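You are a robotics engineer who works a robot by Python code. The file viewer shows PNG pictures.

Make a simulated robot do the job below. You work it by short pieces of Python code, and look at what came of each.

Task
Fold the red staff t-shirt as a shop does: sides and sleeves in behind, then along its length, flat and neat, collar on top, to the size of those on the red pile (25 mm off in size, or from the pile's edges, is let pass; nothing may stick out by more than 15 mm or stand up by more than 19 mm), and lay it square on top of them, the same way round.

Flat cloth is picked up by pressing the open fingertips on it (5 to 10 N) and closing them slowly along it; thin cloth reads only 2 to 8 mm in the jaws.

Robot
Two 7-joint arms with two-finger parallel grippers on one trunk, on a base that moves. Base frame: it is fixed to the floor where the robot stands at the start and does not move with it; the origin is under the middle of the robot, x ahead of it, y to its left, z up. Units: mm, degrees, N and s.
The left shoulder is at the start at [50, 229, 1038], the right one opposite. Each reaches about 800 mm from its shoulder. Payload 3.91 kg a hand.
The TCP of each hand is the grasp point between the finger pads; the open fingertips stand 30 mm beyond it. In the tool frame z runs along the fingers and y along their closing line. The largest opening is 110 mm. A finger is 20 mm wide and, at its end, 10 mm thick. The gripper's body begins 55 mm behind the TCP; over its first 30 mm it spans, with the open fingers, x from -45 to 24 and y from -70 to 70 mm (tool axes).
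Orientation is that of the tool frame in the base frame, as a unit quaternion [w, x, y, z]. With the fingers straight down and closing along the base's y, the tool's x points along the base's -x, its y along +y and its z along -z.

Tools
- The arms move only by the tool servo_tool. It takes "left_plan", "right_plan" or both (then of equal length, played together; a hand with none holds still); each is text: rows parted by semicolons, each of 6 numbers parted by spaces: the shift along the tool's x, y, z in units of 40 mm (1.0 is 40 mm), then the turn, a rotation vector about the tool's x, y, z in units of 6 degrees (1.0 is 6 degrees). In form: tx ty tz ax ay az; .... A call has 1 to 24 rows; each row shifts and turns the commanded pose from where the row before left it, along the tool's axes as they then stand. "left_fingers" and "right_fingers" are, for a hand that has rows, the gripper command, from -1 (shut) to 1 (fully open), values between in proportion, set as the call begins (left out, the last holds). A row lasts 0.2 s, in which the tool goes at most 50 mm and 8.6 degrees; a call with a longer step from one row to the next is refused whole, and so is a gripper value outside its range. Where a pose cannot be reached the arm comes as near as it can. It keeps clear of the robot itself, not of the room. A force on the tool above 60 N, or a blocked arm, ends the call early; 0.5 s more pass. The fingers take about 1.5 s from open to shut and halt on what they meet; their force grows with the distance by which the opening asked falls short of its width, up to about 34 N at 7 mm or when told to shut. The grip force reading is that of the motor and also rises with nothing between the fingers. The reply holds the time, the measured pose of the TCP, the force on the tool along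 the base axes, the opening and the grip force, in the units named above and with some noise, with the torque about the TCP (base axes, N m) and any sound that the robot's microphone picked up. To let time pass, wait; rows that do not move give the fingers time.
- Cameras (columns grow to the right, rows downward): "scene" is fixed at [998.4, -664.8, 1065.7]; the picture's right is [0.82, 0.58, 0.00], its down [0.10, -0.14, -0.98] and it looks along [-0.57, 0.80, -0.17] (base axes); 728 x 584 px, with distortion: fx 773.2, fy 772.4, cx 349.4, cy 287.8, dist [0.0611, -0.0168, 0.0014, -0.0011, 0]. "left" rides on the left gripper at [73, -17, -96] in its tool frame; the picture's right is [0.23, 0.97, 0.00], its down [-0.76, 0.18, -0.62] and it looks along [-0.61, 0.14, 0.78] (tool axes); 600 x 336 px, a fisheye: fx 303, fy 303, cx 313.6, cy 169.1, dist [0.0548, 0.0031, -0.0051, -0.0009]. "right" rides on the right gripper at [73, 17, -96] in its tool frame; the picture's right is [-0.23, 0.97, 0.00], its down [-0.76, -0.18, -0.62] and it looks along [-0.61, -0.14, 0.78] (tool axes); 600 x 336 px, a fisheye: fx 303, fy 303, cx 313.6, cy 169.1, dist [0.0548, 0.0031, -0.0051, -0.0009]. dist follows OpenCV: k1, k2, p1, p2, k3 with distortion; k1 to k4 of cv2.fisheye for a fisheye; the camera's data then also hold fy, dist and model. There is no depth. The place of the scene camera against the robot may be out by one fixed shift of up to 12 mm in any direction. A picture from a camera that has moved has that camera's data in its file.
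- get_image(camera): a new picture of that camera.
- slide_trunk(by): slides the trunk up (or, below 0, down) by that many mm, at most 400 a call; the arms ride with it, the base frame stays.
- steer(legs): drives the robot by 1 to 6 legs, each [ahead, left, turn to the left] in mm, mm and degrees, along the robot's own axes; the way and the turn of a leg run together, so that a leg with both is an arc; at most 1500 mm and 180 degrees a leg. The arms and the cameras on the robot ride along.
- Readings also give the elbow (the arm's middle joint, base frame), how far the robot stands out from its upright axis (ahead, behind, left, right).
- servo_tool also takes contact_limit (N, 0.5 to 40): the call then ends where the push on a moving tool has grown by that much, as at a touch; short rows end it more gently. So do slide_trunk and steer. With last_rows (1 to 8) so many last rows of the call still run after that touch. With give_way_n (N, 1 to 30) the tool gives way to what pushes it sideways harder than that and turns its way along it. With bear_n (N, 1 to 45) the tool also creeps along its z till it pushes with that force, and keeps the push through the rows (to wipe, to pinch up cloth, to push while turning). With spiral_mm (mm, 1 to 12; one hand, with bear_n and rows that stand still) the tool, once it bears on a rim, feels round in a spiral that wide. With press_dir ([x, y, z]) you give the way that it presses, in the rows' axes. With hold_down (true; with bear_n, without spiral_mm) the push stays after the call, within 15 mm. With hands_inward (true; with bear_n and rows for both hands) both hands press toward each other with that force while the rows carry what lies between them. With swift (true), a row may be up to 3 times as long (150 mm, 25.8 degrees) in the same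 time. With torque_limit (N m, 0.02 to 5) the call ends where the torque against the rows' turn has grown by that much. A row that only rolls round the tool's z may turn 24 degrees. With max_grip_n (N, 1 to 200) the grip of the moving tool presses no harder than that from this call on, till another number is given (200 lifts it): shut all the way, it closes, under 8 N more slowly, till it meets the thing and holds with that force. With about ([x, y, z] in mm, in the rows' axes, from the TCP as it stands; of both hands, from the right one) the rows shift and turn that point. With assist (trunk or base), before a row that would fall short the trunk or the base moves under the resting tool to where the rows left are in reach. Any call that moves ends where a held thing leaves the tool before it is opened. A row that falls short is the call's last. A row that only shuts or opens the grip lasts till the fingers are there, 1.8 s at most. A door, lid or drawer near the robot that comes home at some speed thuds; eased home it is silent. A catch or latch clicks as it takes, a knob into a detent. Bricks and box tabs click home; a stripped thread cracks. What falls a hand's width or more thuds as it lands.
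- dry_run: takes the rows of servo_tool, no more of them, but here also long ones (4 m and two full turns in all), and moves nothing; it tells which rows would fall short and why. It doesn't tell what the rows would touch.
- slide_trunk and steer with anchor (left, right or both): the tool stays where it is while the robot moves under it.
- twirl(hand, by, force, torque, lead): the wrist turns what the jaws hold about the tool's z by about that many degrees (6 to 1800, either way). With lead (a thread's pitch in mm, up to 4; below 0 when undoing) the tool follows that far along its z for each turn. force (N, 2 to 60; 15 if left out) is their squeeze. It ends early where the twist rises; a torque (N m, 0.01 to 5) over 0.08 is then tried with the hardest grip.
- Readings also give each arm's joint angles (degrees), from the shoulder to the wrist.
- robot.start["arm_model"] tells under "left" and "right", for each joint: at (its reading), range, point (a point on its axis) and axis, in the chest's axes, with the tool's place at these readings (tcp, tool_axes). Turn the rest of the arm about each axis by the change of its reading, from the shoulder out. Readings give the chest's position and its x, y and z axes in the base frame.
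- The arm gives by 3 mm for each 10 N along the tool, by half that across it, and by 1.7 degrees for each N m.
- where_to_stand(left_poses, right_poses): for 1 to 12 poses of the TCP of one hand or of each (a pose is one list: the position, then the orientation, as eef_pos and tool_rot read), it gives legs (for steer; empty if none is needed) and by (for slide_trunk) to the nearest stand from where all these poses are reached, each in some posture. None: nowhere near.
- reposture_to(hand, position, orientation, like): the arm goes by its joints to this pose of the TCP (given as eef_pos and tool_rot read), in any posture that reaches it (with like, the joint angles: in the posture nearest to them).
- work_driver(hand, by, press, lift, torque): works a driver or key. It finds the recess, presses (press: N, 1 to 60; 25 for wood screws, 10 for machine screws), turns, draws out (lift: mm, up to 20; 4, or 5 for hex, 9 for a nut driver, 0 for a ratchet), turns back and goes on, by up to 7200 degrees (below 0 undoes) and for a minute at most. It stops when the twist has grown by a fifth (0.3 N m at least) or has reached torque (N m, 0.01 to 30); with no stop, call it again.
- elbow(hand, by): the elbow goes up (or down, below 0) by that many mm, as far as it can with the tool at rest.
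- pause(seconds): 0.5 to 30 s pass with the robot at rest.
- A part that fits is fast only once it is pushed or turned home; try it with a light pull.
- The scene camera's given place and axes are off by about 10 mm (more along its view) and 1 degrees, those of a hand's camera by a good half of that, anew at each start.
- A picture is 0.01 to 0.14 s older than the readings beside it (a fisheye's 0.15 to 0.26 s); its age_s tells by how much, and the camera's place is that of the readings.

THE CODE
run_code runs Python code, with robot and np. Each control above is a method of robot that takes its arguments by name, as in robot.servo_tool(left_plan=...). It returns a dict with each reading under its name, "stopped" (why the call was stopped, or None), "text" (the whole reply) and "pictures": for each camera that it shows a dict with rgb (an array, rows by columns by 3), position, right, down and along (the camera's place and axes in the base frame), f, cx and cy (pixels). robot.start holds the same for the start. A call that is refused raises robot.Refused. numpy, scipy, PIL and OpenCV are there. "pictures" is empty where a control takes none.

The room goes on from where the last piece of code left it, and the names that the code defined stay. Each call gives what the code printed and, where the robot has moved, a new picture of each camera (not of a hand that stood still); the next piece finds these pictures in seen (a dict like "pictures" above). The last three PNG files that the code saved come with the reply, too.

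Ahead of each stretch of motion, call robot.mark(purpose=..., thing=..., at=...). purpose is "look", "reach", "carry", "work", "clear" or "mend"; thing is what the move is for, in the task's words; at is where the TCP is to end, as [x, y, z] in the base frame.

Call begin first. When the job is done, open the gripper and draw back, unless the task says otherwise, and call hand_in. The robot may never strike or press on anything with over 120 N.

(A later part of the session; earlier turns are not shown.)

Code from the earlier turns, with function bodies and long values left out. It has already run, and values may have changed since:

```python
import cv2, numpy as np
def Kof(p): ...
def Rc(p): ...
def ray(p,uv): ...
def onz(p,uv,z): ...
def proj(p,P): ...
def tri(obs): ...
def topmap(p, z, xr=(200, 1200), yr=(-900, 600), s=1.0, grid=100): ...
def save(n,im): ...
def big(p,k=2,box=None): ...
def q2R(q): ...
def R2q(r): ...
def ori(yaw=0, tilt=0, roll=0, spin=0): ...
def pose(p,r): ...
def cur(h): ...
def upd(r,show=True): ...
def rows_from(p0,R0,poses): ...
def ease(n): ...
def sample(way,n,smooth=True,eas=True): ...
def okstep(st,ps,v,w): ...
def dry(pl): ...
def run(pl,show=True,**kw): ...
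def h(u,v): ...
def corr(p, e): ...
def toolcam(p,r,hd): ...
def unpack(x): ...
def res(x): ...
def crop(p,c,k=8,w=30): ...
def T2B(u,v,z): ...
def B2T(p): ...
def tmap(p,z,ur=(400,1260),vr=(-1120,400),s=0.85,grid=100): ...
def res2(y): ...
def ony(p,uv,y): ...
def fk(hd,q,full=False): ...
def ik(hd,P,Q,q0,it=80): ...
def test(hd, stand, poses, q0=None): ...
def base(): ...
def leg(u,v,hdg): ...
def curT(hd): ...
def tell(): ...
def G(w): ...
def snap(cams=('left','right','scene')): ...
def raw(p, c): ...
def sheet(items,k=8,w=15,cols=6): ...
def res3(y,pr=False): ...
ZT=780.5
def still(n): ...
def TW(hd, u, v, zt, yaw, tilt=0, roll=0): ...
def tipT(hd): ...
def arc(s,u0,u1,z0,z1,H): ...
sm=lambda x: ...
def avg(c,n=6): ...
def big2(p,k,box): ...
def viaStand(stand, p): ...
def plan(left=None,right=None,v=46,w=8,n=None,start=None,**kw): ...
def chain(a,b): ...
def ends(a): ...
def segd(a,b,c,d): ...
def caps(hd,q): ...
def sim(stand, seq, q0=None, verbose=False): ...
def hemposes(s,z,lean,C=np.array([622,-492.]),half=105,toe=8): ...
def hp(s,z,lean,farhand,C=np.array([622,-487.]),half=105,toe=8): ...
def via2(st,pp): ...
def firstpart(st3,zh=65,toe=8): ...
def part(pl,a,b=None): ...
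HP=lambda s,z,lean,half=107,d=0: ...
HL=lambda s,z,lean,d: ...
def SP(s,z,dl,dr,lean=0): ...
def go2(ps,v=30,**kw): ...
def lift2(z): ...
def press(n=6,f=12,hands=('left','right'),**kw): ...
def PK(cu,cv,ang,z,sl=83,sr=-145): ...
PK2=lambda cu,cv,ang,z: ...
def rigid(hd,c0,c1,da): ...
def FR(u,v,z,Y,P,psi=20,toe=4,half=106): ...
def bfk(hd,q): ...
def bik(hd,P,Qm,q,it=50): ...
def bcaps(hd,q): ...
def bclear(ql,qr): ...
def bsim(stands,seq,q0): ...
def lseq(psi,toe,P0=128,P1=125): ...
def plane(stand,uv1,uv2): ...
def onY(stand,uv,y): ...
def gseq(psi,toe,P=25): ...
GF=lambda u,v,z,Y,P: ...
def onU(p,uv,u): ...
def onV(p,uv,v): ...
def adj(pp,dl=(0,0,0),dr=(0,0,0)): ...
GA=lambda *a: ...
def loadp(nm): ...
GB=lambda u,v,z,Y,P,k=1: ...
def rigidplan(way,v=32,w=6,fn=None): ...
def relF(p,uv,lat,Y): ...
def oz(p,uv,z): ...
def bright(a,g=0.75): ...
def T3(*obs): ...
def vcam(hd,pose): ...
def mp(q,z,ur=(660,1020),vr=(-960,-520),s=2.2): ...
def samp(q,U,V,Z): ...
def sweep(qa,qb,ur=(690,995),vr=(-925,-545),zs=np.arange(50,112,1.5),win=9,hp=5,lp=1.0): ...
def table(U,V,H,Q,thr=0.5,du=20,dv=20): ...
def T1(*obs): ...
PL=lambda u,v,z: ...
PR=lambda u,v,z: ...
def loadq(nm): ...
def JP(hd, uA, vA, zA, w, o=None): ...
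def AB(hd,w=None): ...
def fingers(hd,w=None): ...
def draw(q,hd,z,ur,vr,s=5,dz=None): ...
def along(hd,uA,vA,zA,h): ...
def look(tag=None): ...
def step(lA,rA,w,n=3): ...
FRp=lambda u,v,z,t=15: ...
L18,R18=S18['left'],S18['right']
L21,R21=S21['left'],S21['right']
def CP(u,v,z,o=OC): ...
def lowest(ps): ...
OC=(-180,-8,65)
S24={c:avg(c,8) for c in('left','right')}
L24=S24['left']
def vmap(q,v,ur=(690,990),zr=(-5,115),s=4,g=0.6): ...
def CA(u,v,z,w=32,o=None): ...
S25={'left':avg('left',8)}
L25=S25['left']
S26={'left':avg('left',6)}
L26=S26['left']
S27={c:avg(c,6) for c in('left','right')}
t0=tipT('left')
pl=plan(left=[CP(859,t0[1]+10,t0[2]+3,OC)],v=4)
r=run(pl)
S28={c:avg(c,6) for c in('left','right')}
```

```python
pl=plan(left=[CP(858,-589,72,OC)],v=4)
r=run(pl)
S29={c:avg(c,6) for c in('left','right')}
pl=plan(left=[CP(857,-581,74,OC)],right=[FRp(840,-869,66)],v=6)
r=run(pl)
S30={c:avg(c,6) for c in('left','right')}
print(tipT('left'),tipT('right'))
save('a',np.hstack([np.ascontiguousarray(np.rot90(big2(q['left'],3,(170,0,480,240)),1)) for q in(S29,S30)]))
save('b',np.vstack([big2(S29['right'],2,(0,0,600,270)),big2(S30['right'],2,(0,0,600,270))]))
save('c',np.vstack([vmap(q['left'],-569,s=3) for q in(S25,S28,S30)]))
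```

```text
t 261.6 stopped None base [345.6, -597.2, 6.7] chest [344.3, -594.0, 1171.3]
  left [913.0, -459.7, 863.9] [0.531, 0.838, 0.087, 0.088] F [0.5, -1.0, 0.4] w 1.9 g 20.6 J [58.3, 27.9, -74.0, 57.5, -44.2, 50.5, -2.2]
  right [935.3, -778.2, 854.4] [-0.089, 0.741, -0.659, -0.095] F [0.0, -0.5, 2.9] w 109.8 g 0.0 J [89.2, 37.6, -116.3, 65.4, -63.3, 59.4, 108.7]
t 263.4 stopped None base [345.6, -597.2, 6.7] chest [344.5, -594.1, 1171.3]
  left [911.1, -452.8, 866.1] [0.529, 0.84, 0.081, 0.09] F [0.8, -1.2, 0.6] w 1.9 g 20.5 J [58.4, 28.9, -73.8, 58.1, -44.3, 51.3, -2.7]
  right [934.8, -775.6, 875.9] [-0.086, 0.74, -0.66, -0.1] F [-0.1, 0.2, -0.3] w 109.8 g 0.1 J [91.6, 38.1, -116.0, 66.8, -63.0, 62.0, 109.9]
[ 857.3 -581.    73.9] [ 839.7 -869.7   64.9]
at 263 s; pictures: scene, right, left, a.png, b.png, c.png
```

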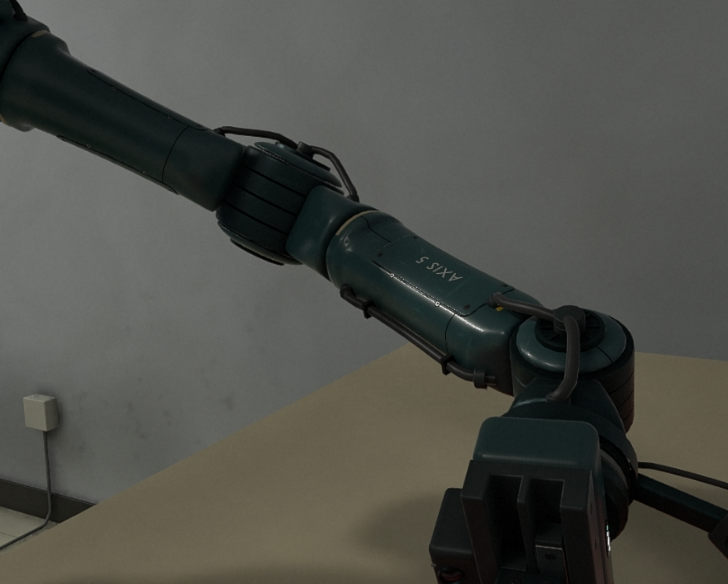

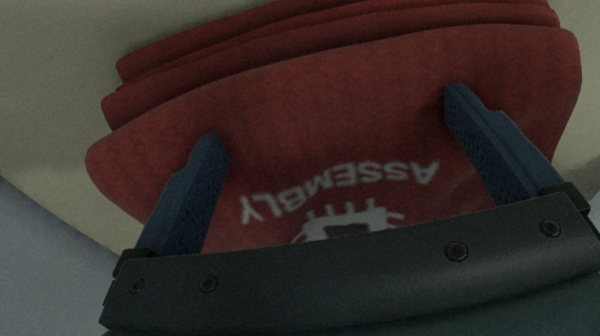

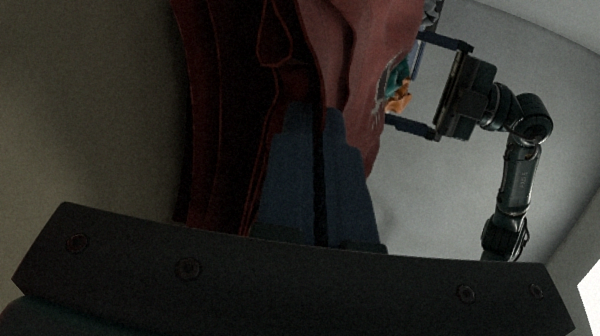

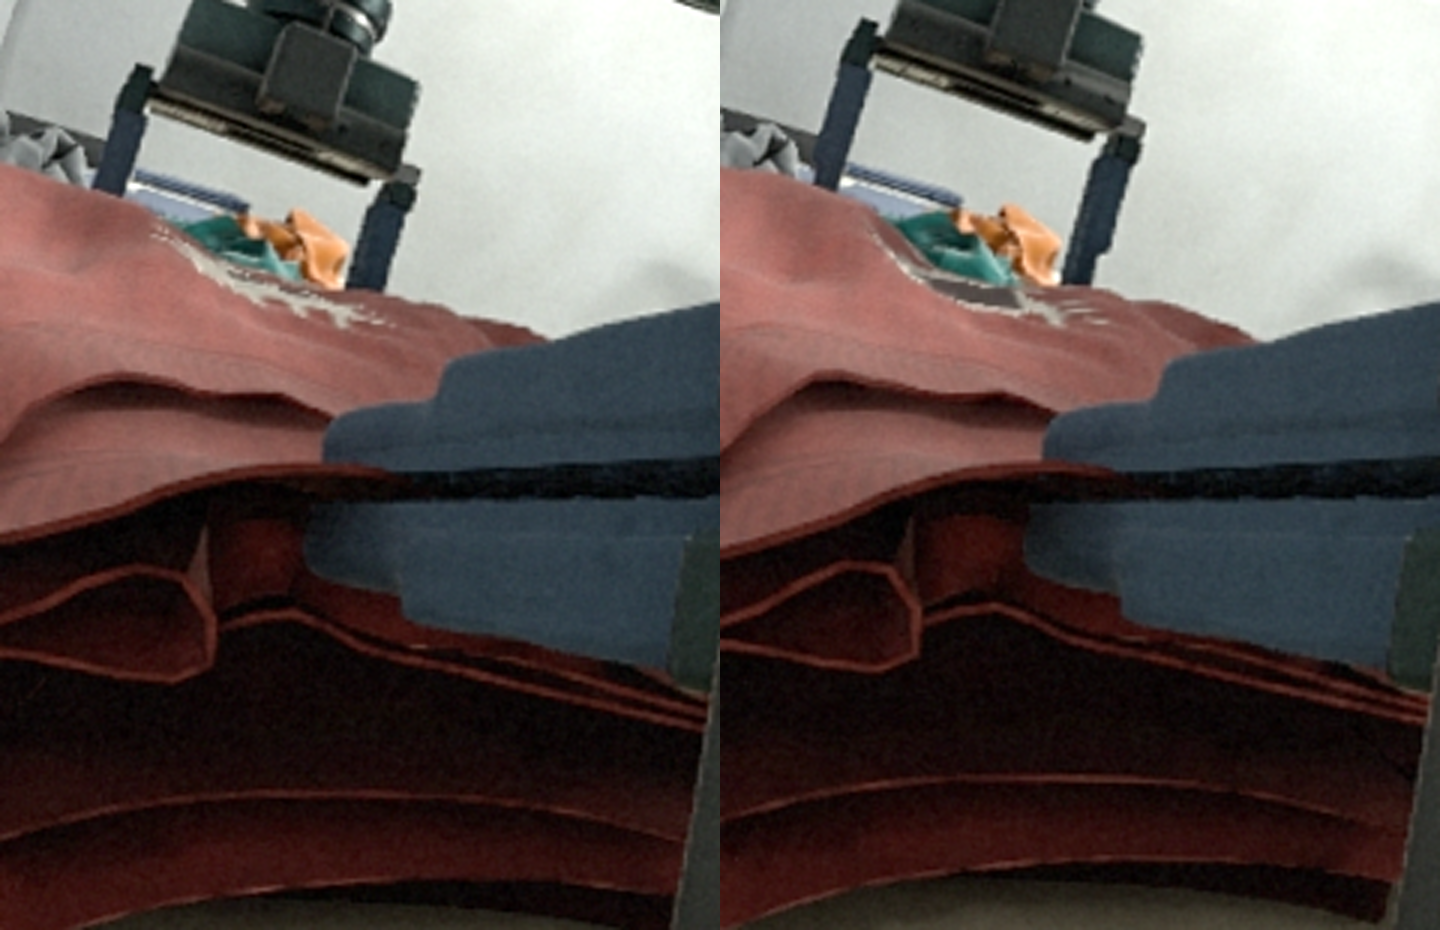

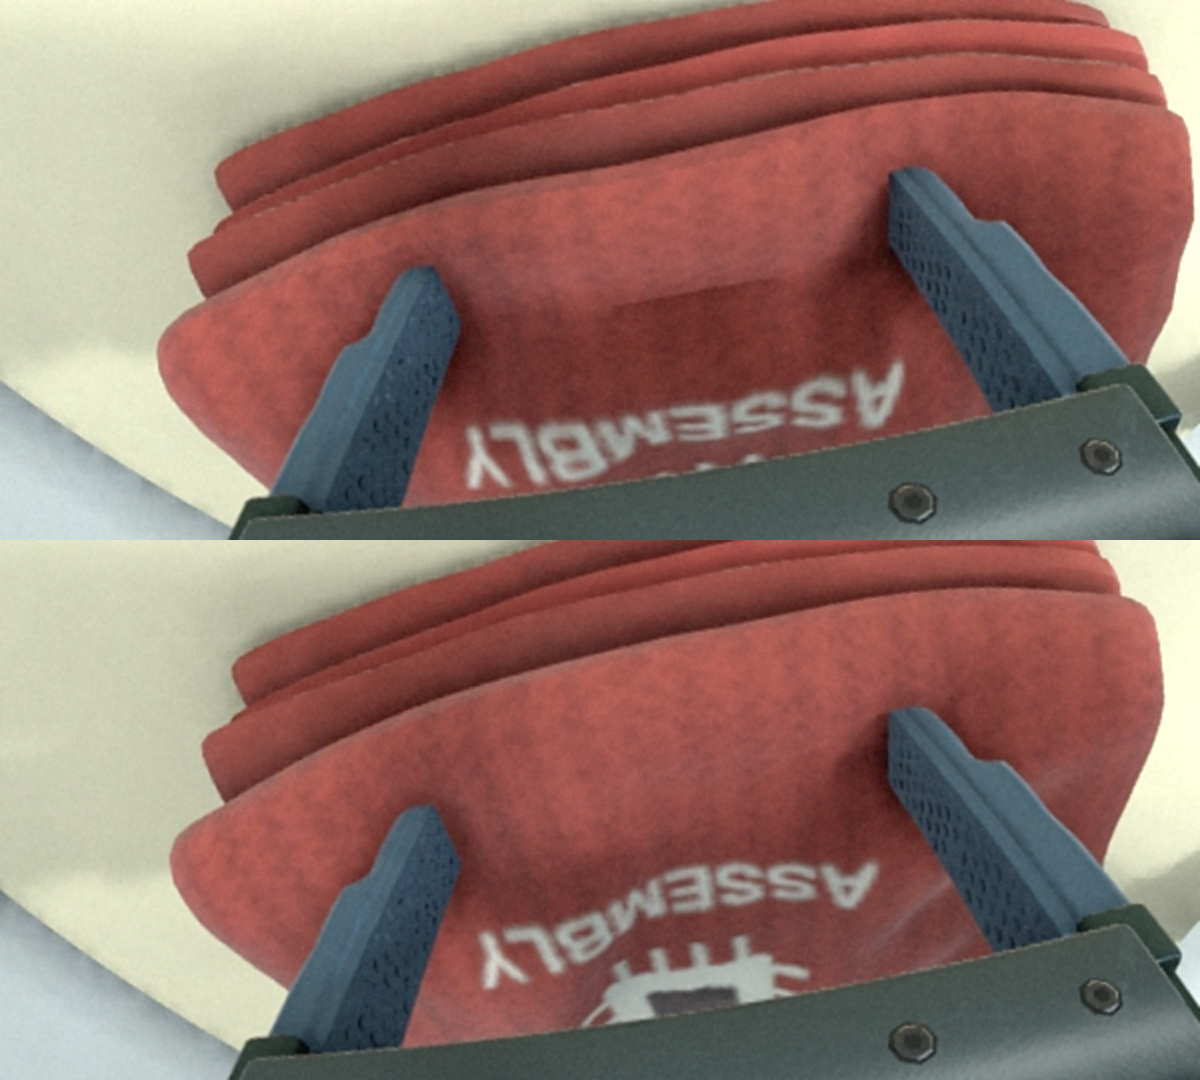

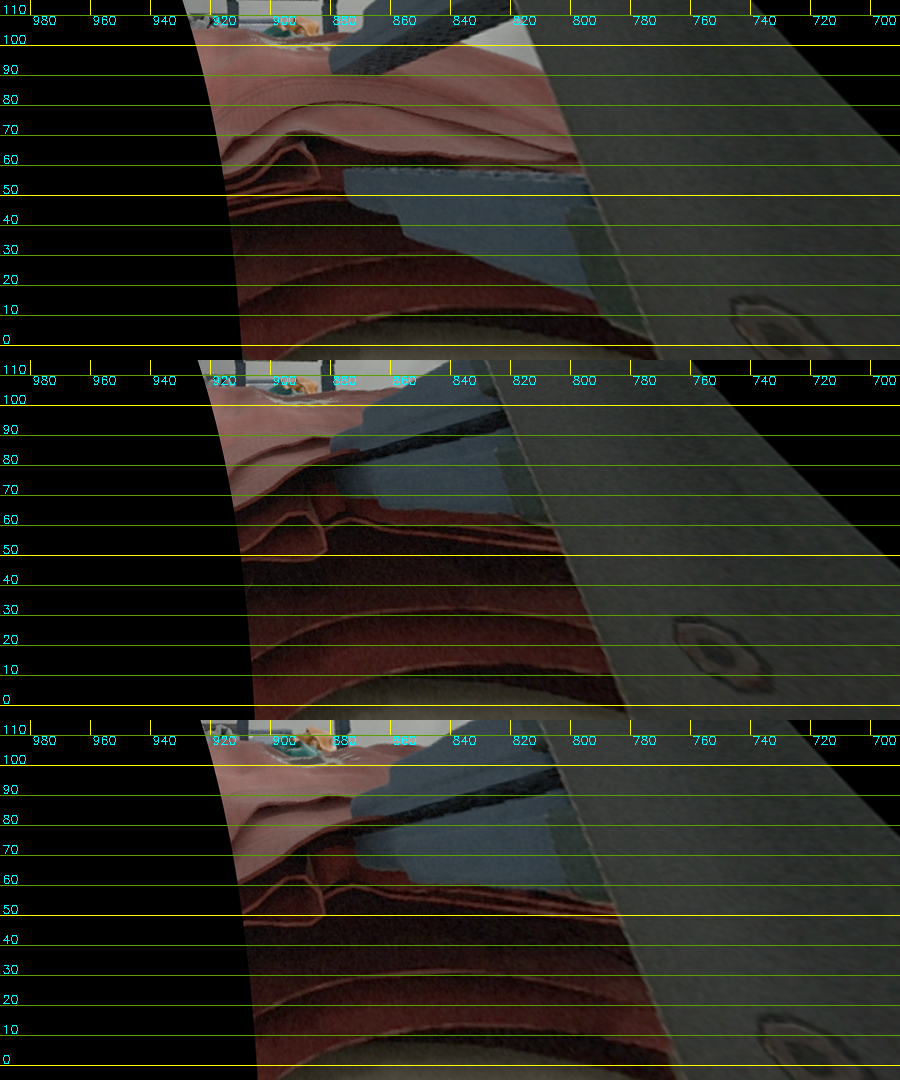

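```python
R30,L30=S30['right'],S30['left']
print(np.round(B2T(R30['position'])-[0,0,ZT]),np.round(B2T(L30['position'])-[0,0,ZT]))
print('logo',T3((R30,(695,470)),(L30,(775,178))))
save('a',np.hstack([np.array(tmap(q,ZT+65,(680,1010),(-950,-720),2.4,25)) for q in(R18,R30)]))
save('b',np.vstack([vmap(q,-905,(680,1000),(-5,105),3.5,0.8) for q in(R18,R30)]))
save('c',big2(L30,4,(140,0,440,240)))
```

```text
[ 828. -974.  170.] [ 910. -458.  116.]
logo ([845.4, -769.8, 80.7], [[-0.2, -0.0], [-0.0, 0.1]])
at 263 s; pictures: a.png, b.png, c.png
```

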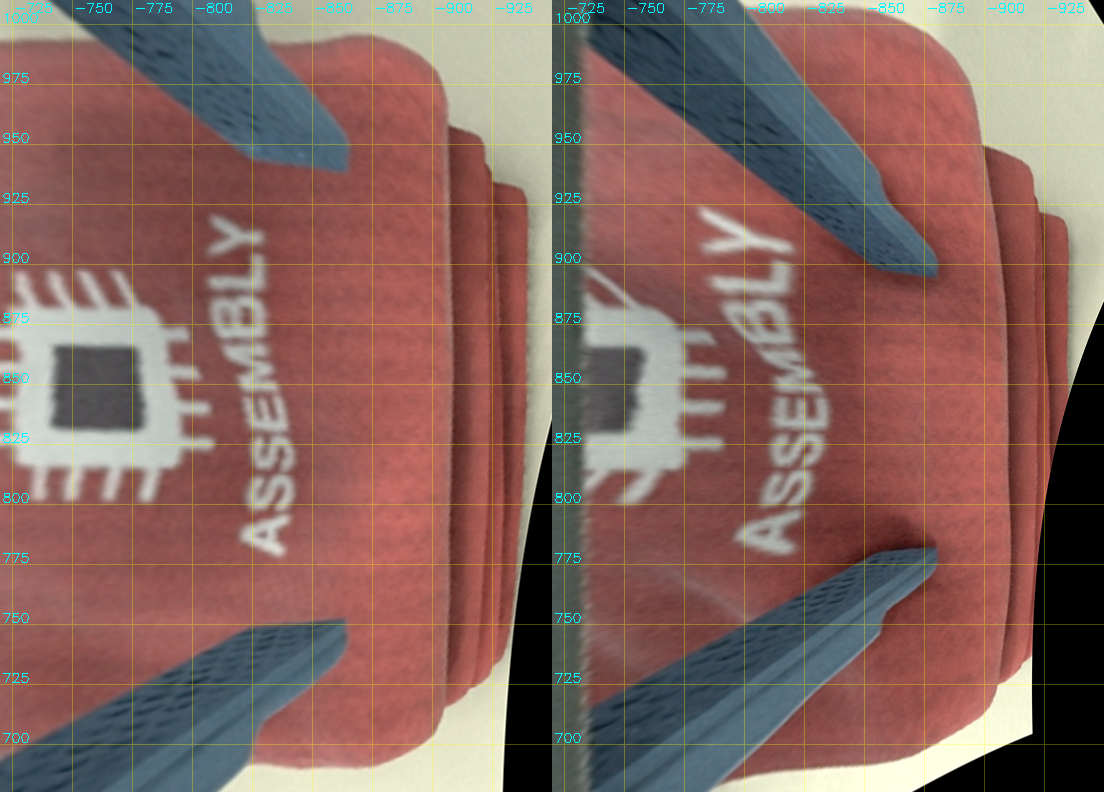

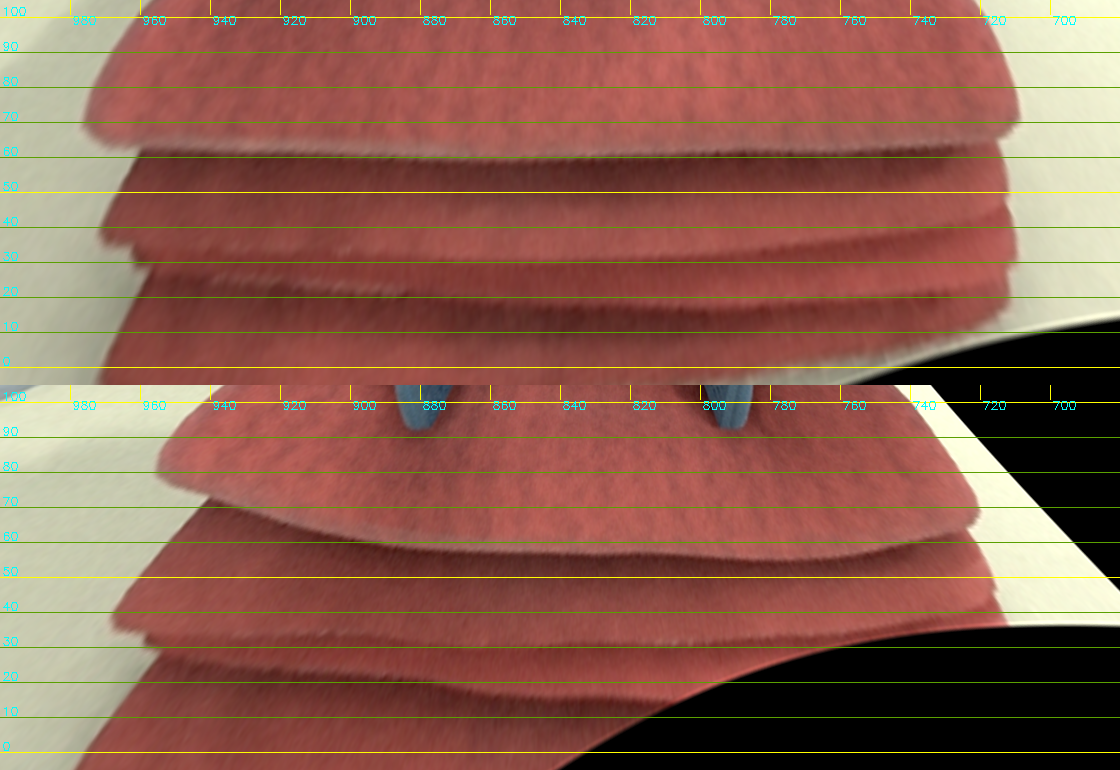

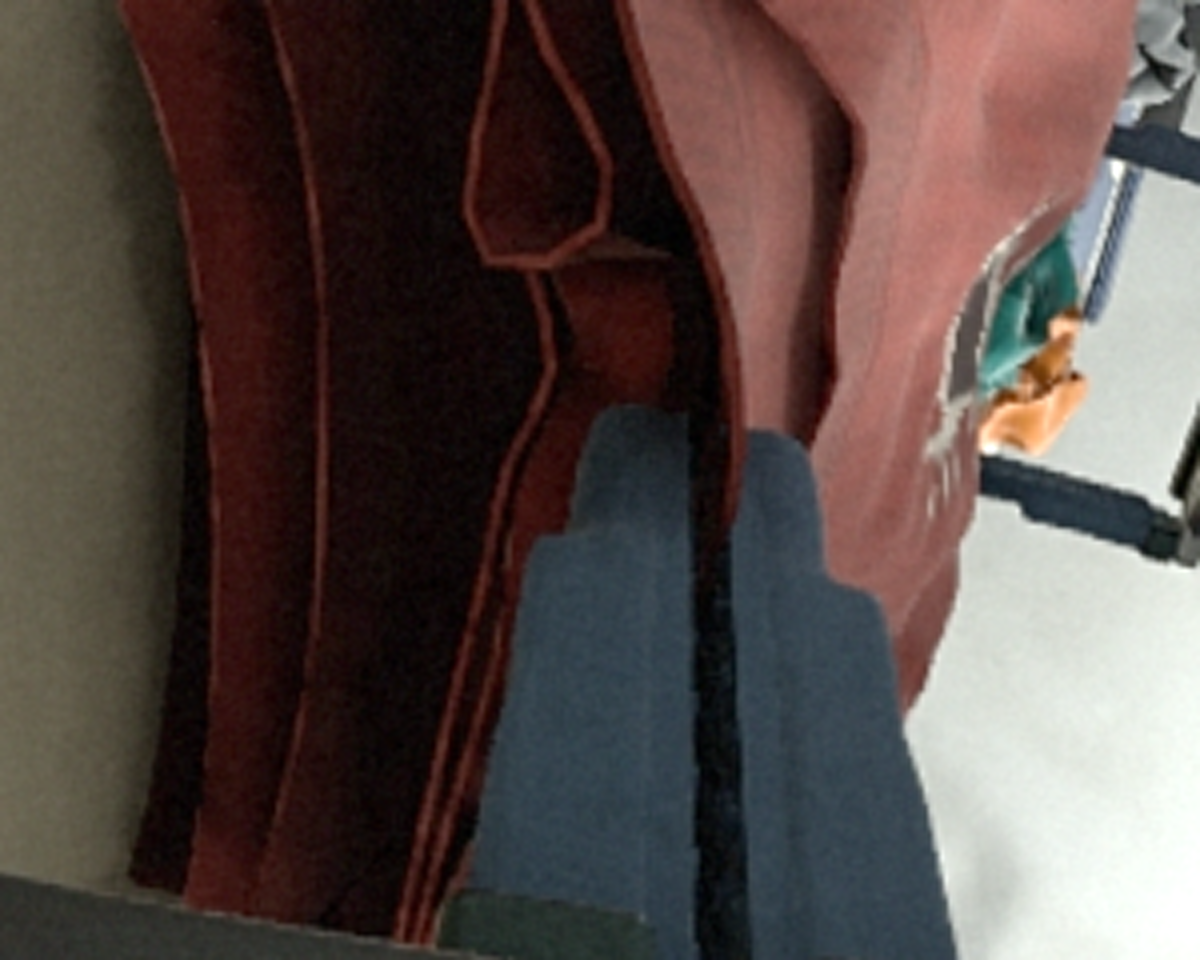

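```python
robot.mark(purpose='work',thing='fold of the red staff t-shirt: crease it flat',at=[float(x) for x in FRp(840,-893,35,4)[0]])
pl=plan(right=[FRp(840,-875,88,11),FRp(840,-893,86,4),FRp(840,-893,35,4)],v=22)
r=dry(pl); assert 'fall short' not in r['text']
r=run(pl)
r=upd(robot.servo_tool(right_plan=still(2)),False); print(r['right_contact_force'],r['left_contact_force'],tipT('right'))
S31={c:avg(c,6) for c in('left','right')}
pl=plan(right=[FRp(840,-893,95,4)],v=30)
r=run(pl)
S32={c:avg(c,6) for c in('left','right')}
save('a',np.vstack([big2(S31['right'],2,(0,0,600,270)),big2(S32['right'],2,(0,0,600,270))]))
save('b',np.hstack([np.ascontiguousarray(np.rot90(big2(q['left'],3,(170,0,480,240)),1)) for q in(S31,S32)]))
```

```text
every row is in reach
t 265.4 stopped None base [345.6, -597.2, 6.7] chest [344.1, -593.9, 1171.2]
  left [910.8, -453.2, 866.5] [0.529, 0.84, 0.081, 0.09] F [0.8, -1.6, 0.7] w 1.9 g 20.4 J [58.4, 28.9, -73.8, 58.1, -44.3, 51.2, -2.7]
  right [937.3, -792.0, 849.6] [-0.024, 0.746, -0.666, -0.024] F [-0.2, 0.4, 4.5] w 109.8 g 0.2 J [91.7, 34.3, -121.2, 66.0, -71.4, 61.4, 116.4]
[0.0, 0.4, 4.4] [0.8, -1.7, 0.8] [ 840.6 -892.1   37.6]
t 269.0 stopped None base [345.6, -597.2, 6.7] chest [344.6, -594.0, 1171.1]
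  left [910.9, -453.2, 866.2] [0.529, 0.84, 0.081, 0.09] F [0.8, -1.5, 0.7] w 1.9 g 20.8 J [58.4, 28.9, -73.8, 58.1, -44.3, 51.2, -2.6]
  right [936.9, -793.5, 904.2] [-0.02, 0.746, -0.665, -0.029] F [0.0, 0.1, -0.3] w 109.8 g 0.1 J [97.8, 36.5, -119.9, 69.5, -70.3, 67.5, 117.3]
at 269 s; pictures: scene, right, a.png, b.png
```

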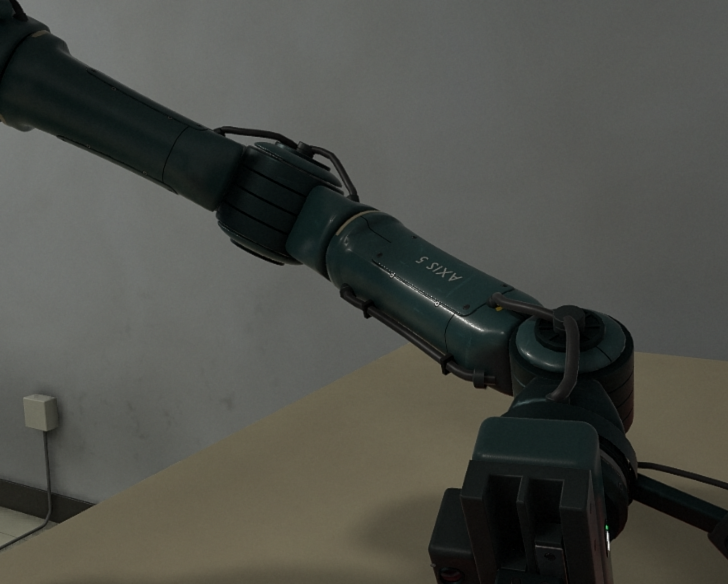

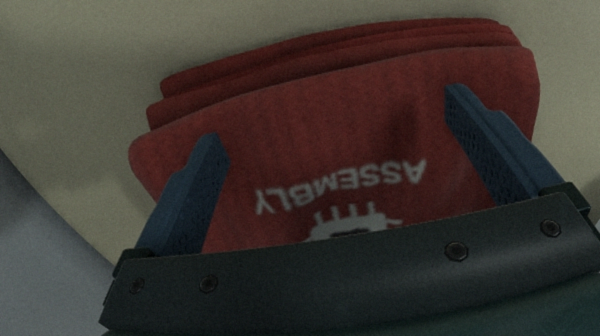

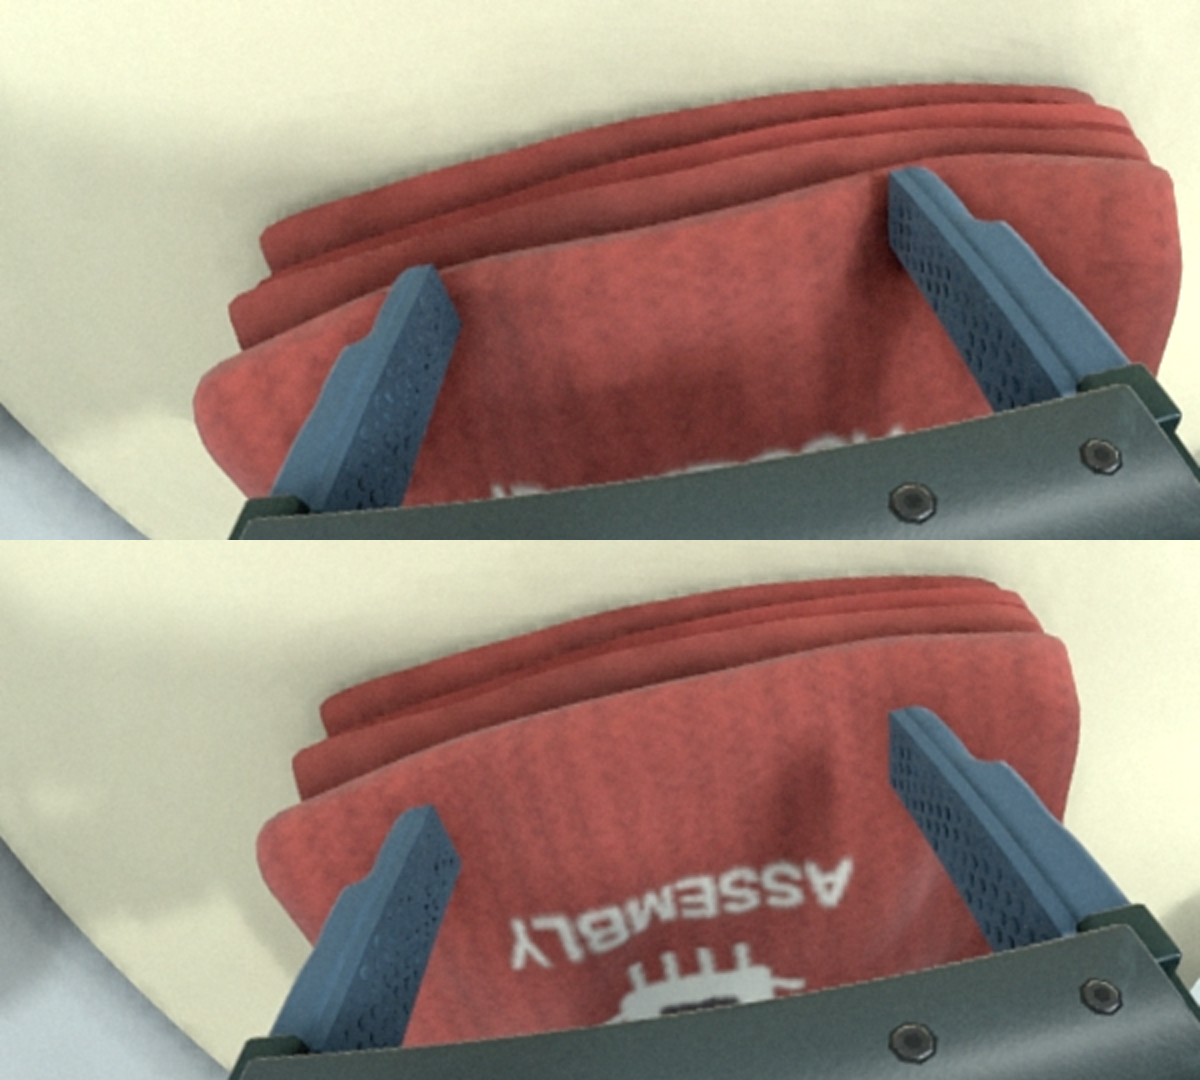

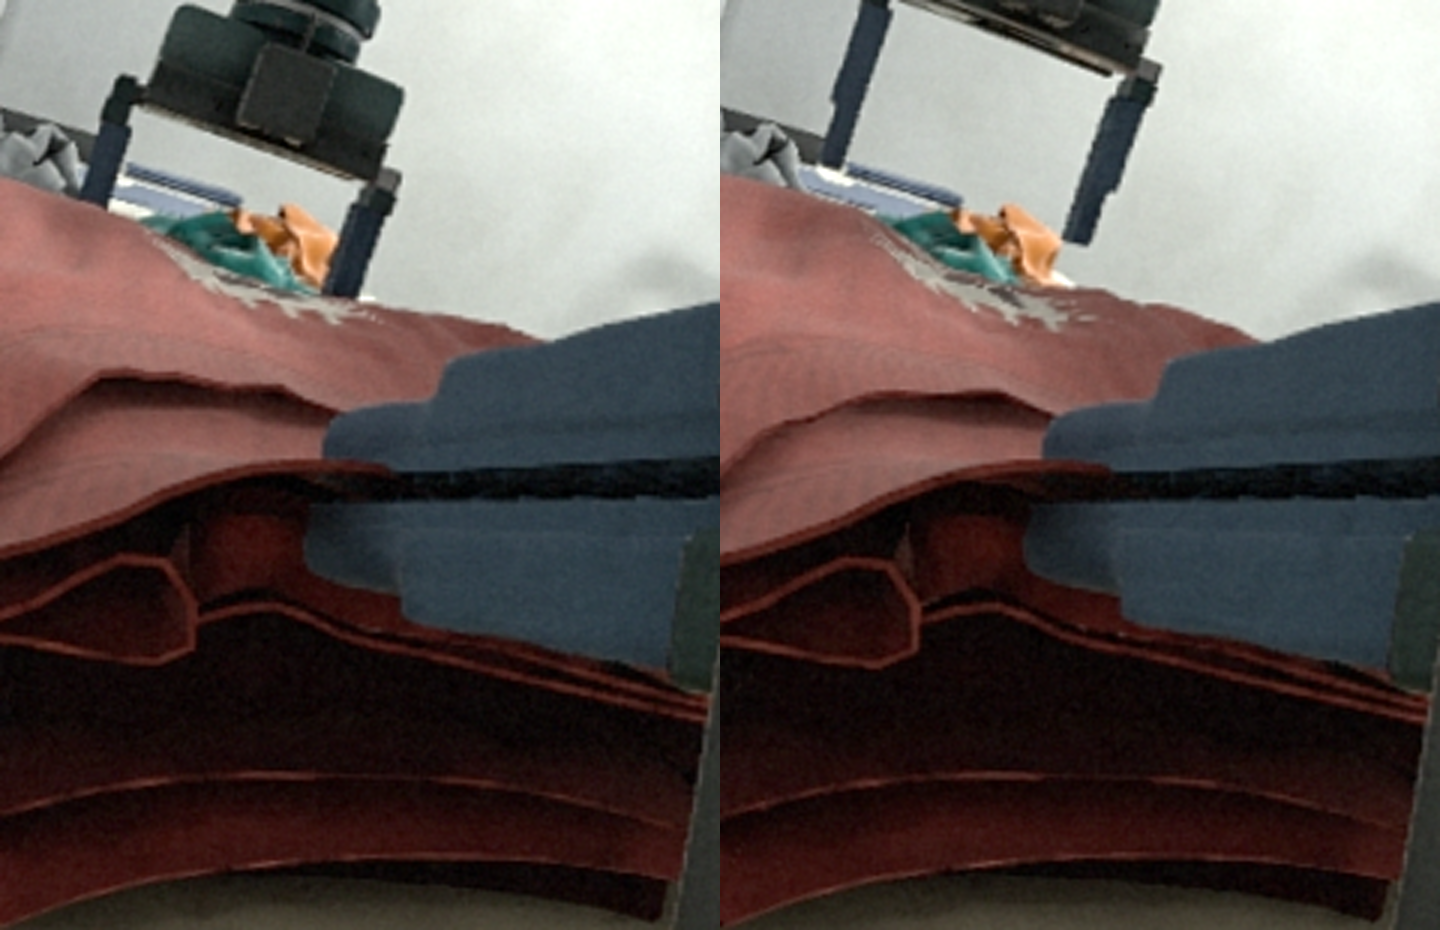

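```python
F2=lambda u,v,z,y=90,t=4: TW('right',u,v,z,y,t)
seqp=[F2(785,-890,92,90),F2(783,-890,32,90)]
pl=plan(right=seqp,v=26); r=dry(pl); assert 'fall short' not in r['text']
r=run(pl); S33={c:avg(c,4) for c in('left','right')}
pl=plan(right=[F2(783,-890,90,90),F2(840,-888,104,93),F2(898,-885,94,95),F2(898,-885,32,95)],v=30); r=dry(pl); assert 'fall short' not in r['text']
r=run(pl); S34={c:avg(c,4) for c in('left','right')}
pl=plan(right=[F2(898,-885,88,95),F2(850,-900,130,92,12)],v=30)
r=run(pl); S35={c:avg(c,8) for c in('left','right')}
save('a',np.vstack([big2(q['right'],1.8,(0,0,600,265)) for q in(S33,S34,S35)]))
save('b',np.vstack([vmap(q['left'],-820,(680,1000),(50,115),4) for q in(S24,S30,S32,S35)]))
```

```text
every row is in reach
t 270.9 stopped None base [345.6, -597.2, 6.7] chest [343.8, -593.6, 1170.2]
  left [910.5, -453.3, 866.5] [0.529, 0.84, 0.081, 0.09] F [1.0, -1.5, 0.6] w 1.9 g 20.2 J [58.4, 29.0, -73.9, 58.3, -44.3, 51.2, -2.5]
  right [880.1, -795.2, 845.7] [-0.025, 0.746, -0.665, -0.025] F [-0.5, 0.8, 6.5] w 109.8 g 0.1 J [96.3, 41.9, -125.6, 84.3, -77.5, 56.7, 127.0]
every row is in reach
t 274.1 stopped None base [345.7, -597.2, 6.7] chest [343.7, -593.6, 1170.1]
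  left [910.6, -453.3, 866.1] [0.533, 0.837, 0.08, 0.092] F [0.8, -1.6, 0.5] w 1.9 g 20.9 J [58.1, 28.9, -73.5, 58.1, -44.0, 51.2, -3.1]
  right [994.8, -779.0, 844.8] [-0.025, 0.774, -0.633, -0.025] F [0.4, 0.8, 6.9] w 109.8 g 0.2 J [84.3, 21.1, -115.2, 37.0, -66.6, 68.7, 97.6]
t 277.1 stopped None base [345.6, -597.2, 6.7] chest [344.4, -593.7, 1170.0]
  left [910.9, -453.2, 865.9] [0.532, 0.838, 0.081, 0.091] F [0.5, -1.0, 0.4] w 1.9 g 20.4 J [58.1, 29.0, -73.5, 58.2, -44.0, 51.2, -3.1]
  right [948.1, -803.0, 939.1] [-0.064, 0.756, -0.647, -0.08] F [0.1, 0.1, -0.3] w 109.8 g 0.0 J [97.4, 39.7, -113.3, 65.1, -65.1, 72.3, 107.5]
at 277 s; pictures: scene, right, a.png, b.png
```

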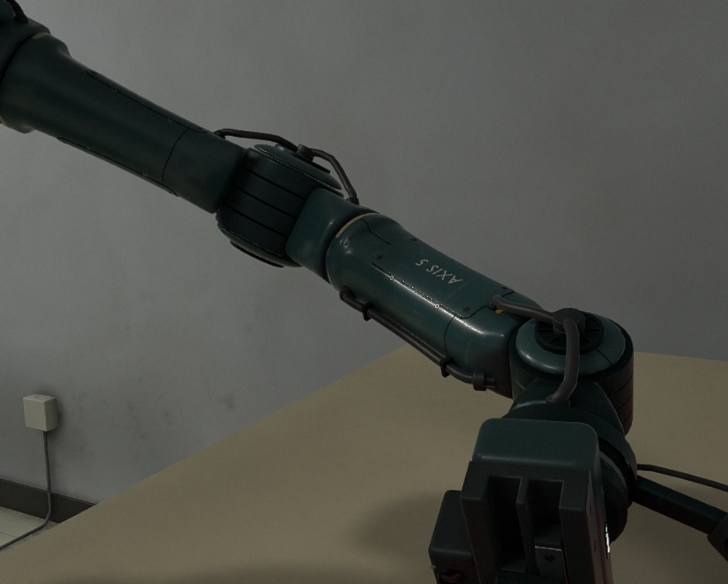

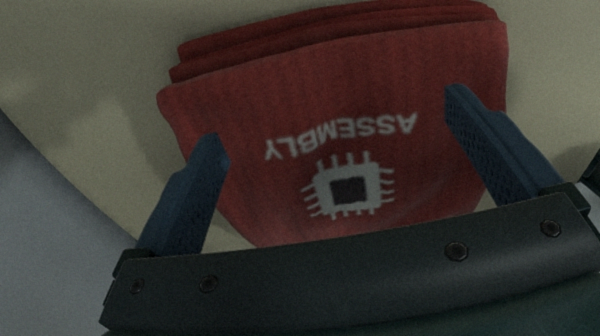

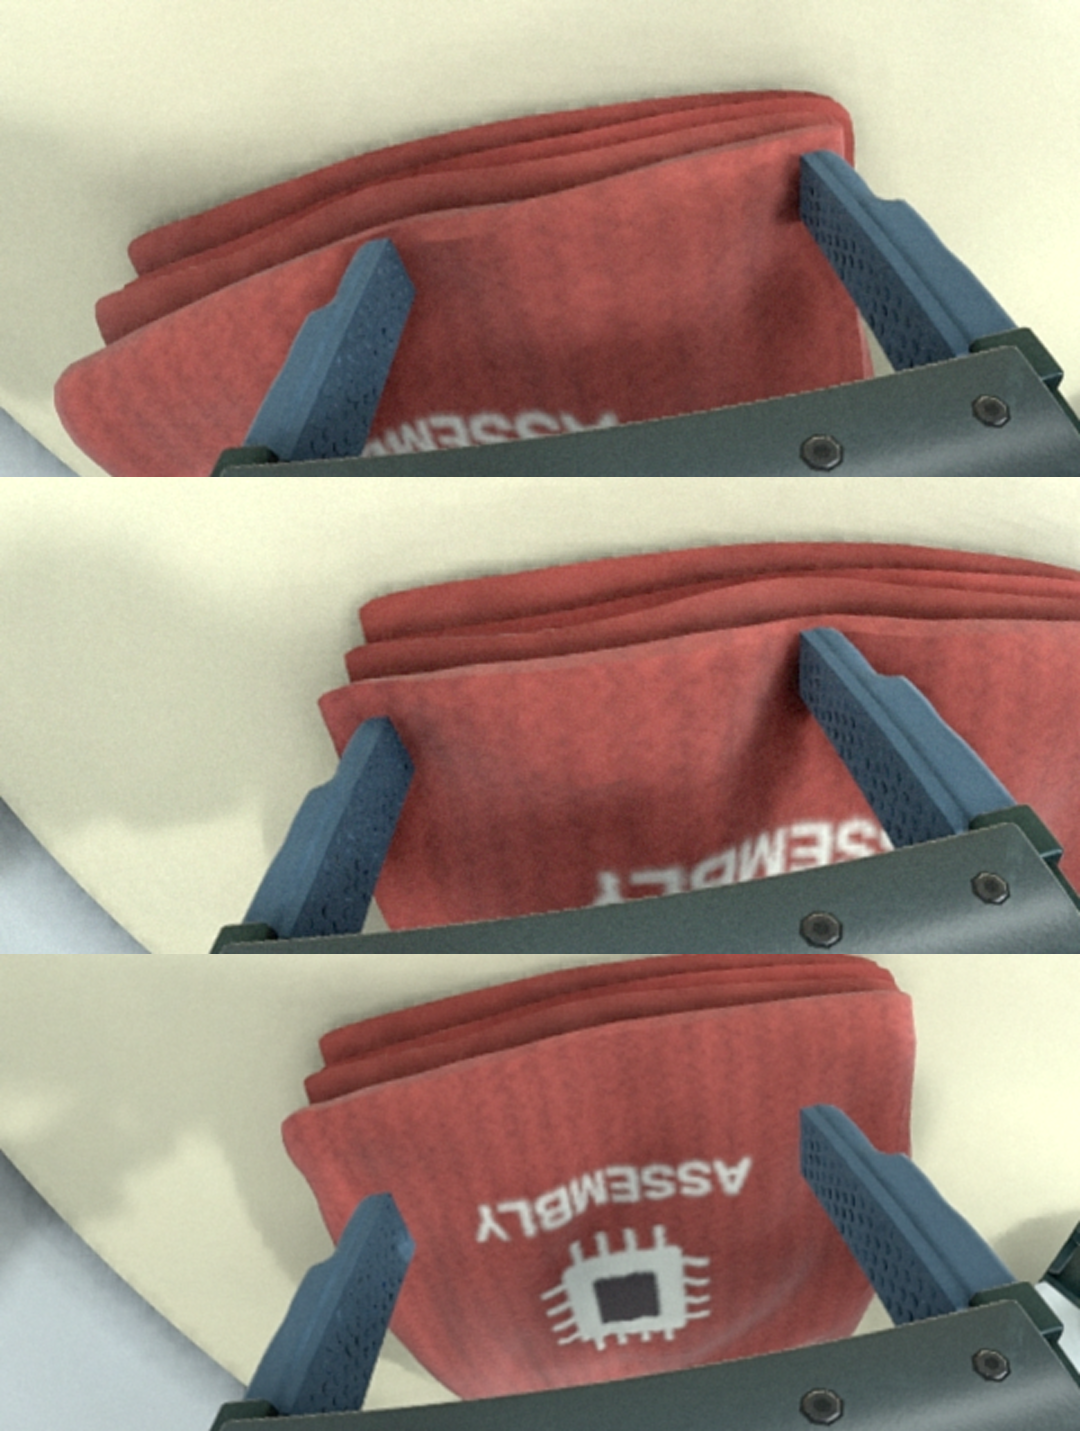

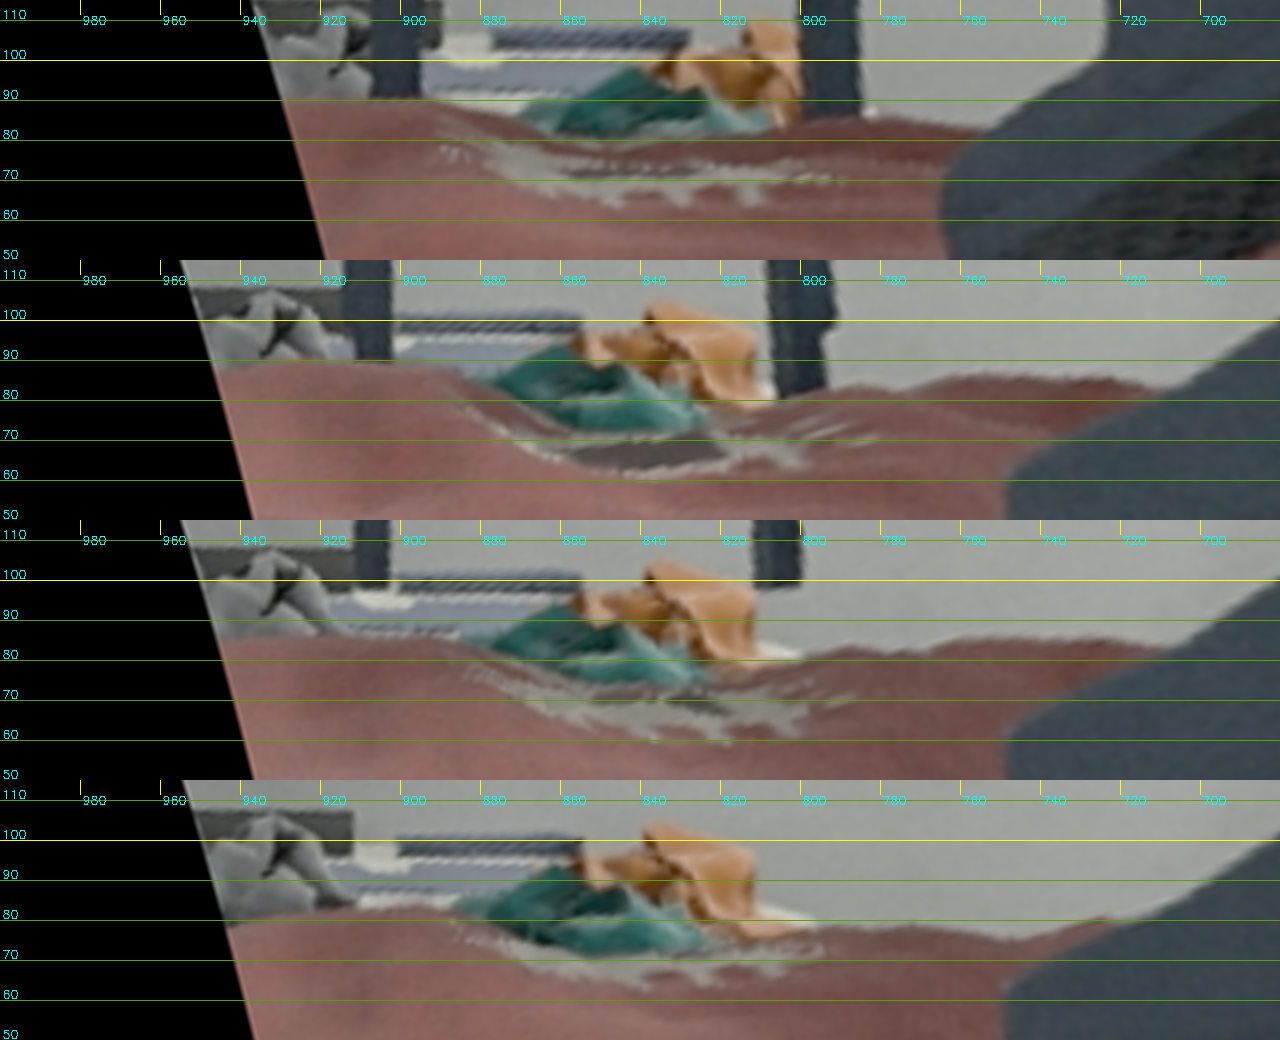

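```python
print(tipT('left'), tipT('right'))
robot.mark(purpose='work',thing='red staff t-shirt: pat it flat',at=[float(x) for x in F2(842,-770,38)[0]])
pl=plan(right=[F2(842,-838,98),F2(842,-835,38)],v=28); r=dry(pl); assert 'fall short' not in r['text']
r=run(pl,False); print(r['right_contact_force'],r['left_contact_force'],tipT('right'))
pl=plan(right=[F2(842,-835,86),F2(842,-803,100),F2(842,-770,88),F2(842,-770,38)],v=32); r=dry(pl); assert 'fall short' not in r['text']
r=run(pl,False); print(r['right_contact_force'],r['left_contact_force'],tipT('right'))
S36={c:avg(c,4) for c in('left','right')}
pl=plan(right=[F2(842,-770,86),F2(842,-740,105)],v=32)
r=run(pl); S37={c:avg(c,8) for c in('left','right')}
save('a',np.hstack([np.ascontiguousarray(np.rot90(big2(q['left'],3,(170,0,480,240)),1)) for q in(S36,S37)]))
save('b',np.vstack([vmap(q['left'],-780,(680,1000),(50,115),4) for q in(S35,S37)]))
save('c',big2(S37['right'],2,(0,0,600,270)))
```

```text
[ 857.1 -581.5   73.9] [ 849.5 -900.2  127.7]
every row is in reach
[-0.3, 1.1, 7.2] [0.5, -1.3, 0.2] [ 842.1 -834.2   40.6]
every row is in reach
[-0.4, 0.7, 9.8] [0.9, -1.4, 0.4] [ 842.9 -769.7   40.2]
t 284.5 stopped None base [345.6, -597.2, 6.7] chest [344.6, -593.9, 1169.8]
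  left [911.0, -453.2, 866.1] [0.532, 0.838, 0.081, 0.092] F [0.6, -0.8, 0.6] w 1.9 g 20.9 J [58.2, 29.0, -73.5, 58.3, -44.0, 51.2, -3.0]
  right [920.6, -641.9, 911.3] [-0.021, 0.747, -0.663, -0.026] F [-0.2, -0.1, -0.2] w 109.8 g 0.0 J [96.5, 19.1, -116.2, 67.2, -71.2, 68.0, 133.0]
at 284 s; pictures: scene, right, a.png, b.png, c.png
```

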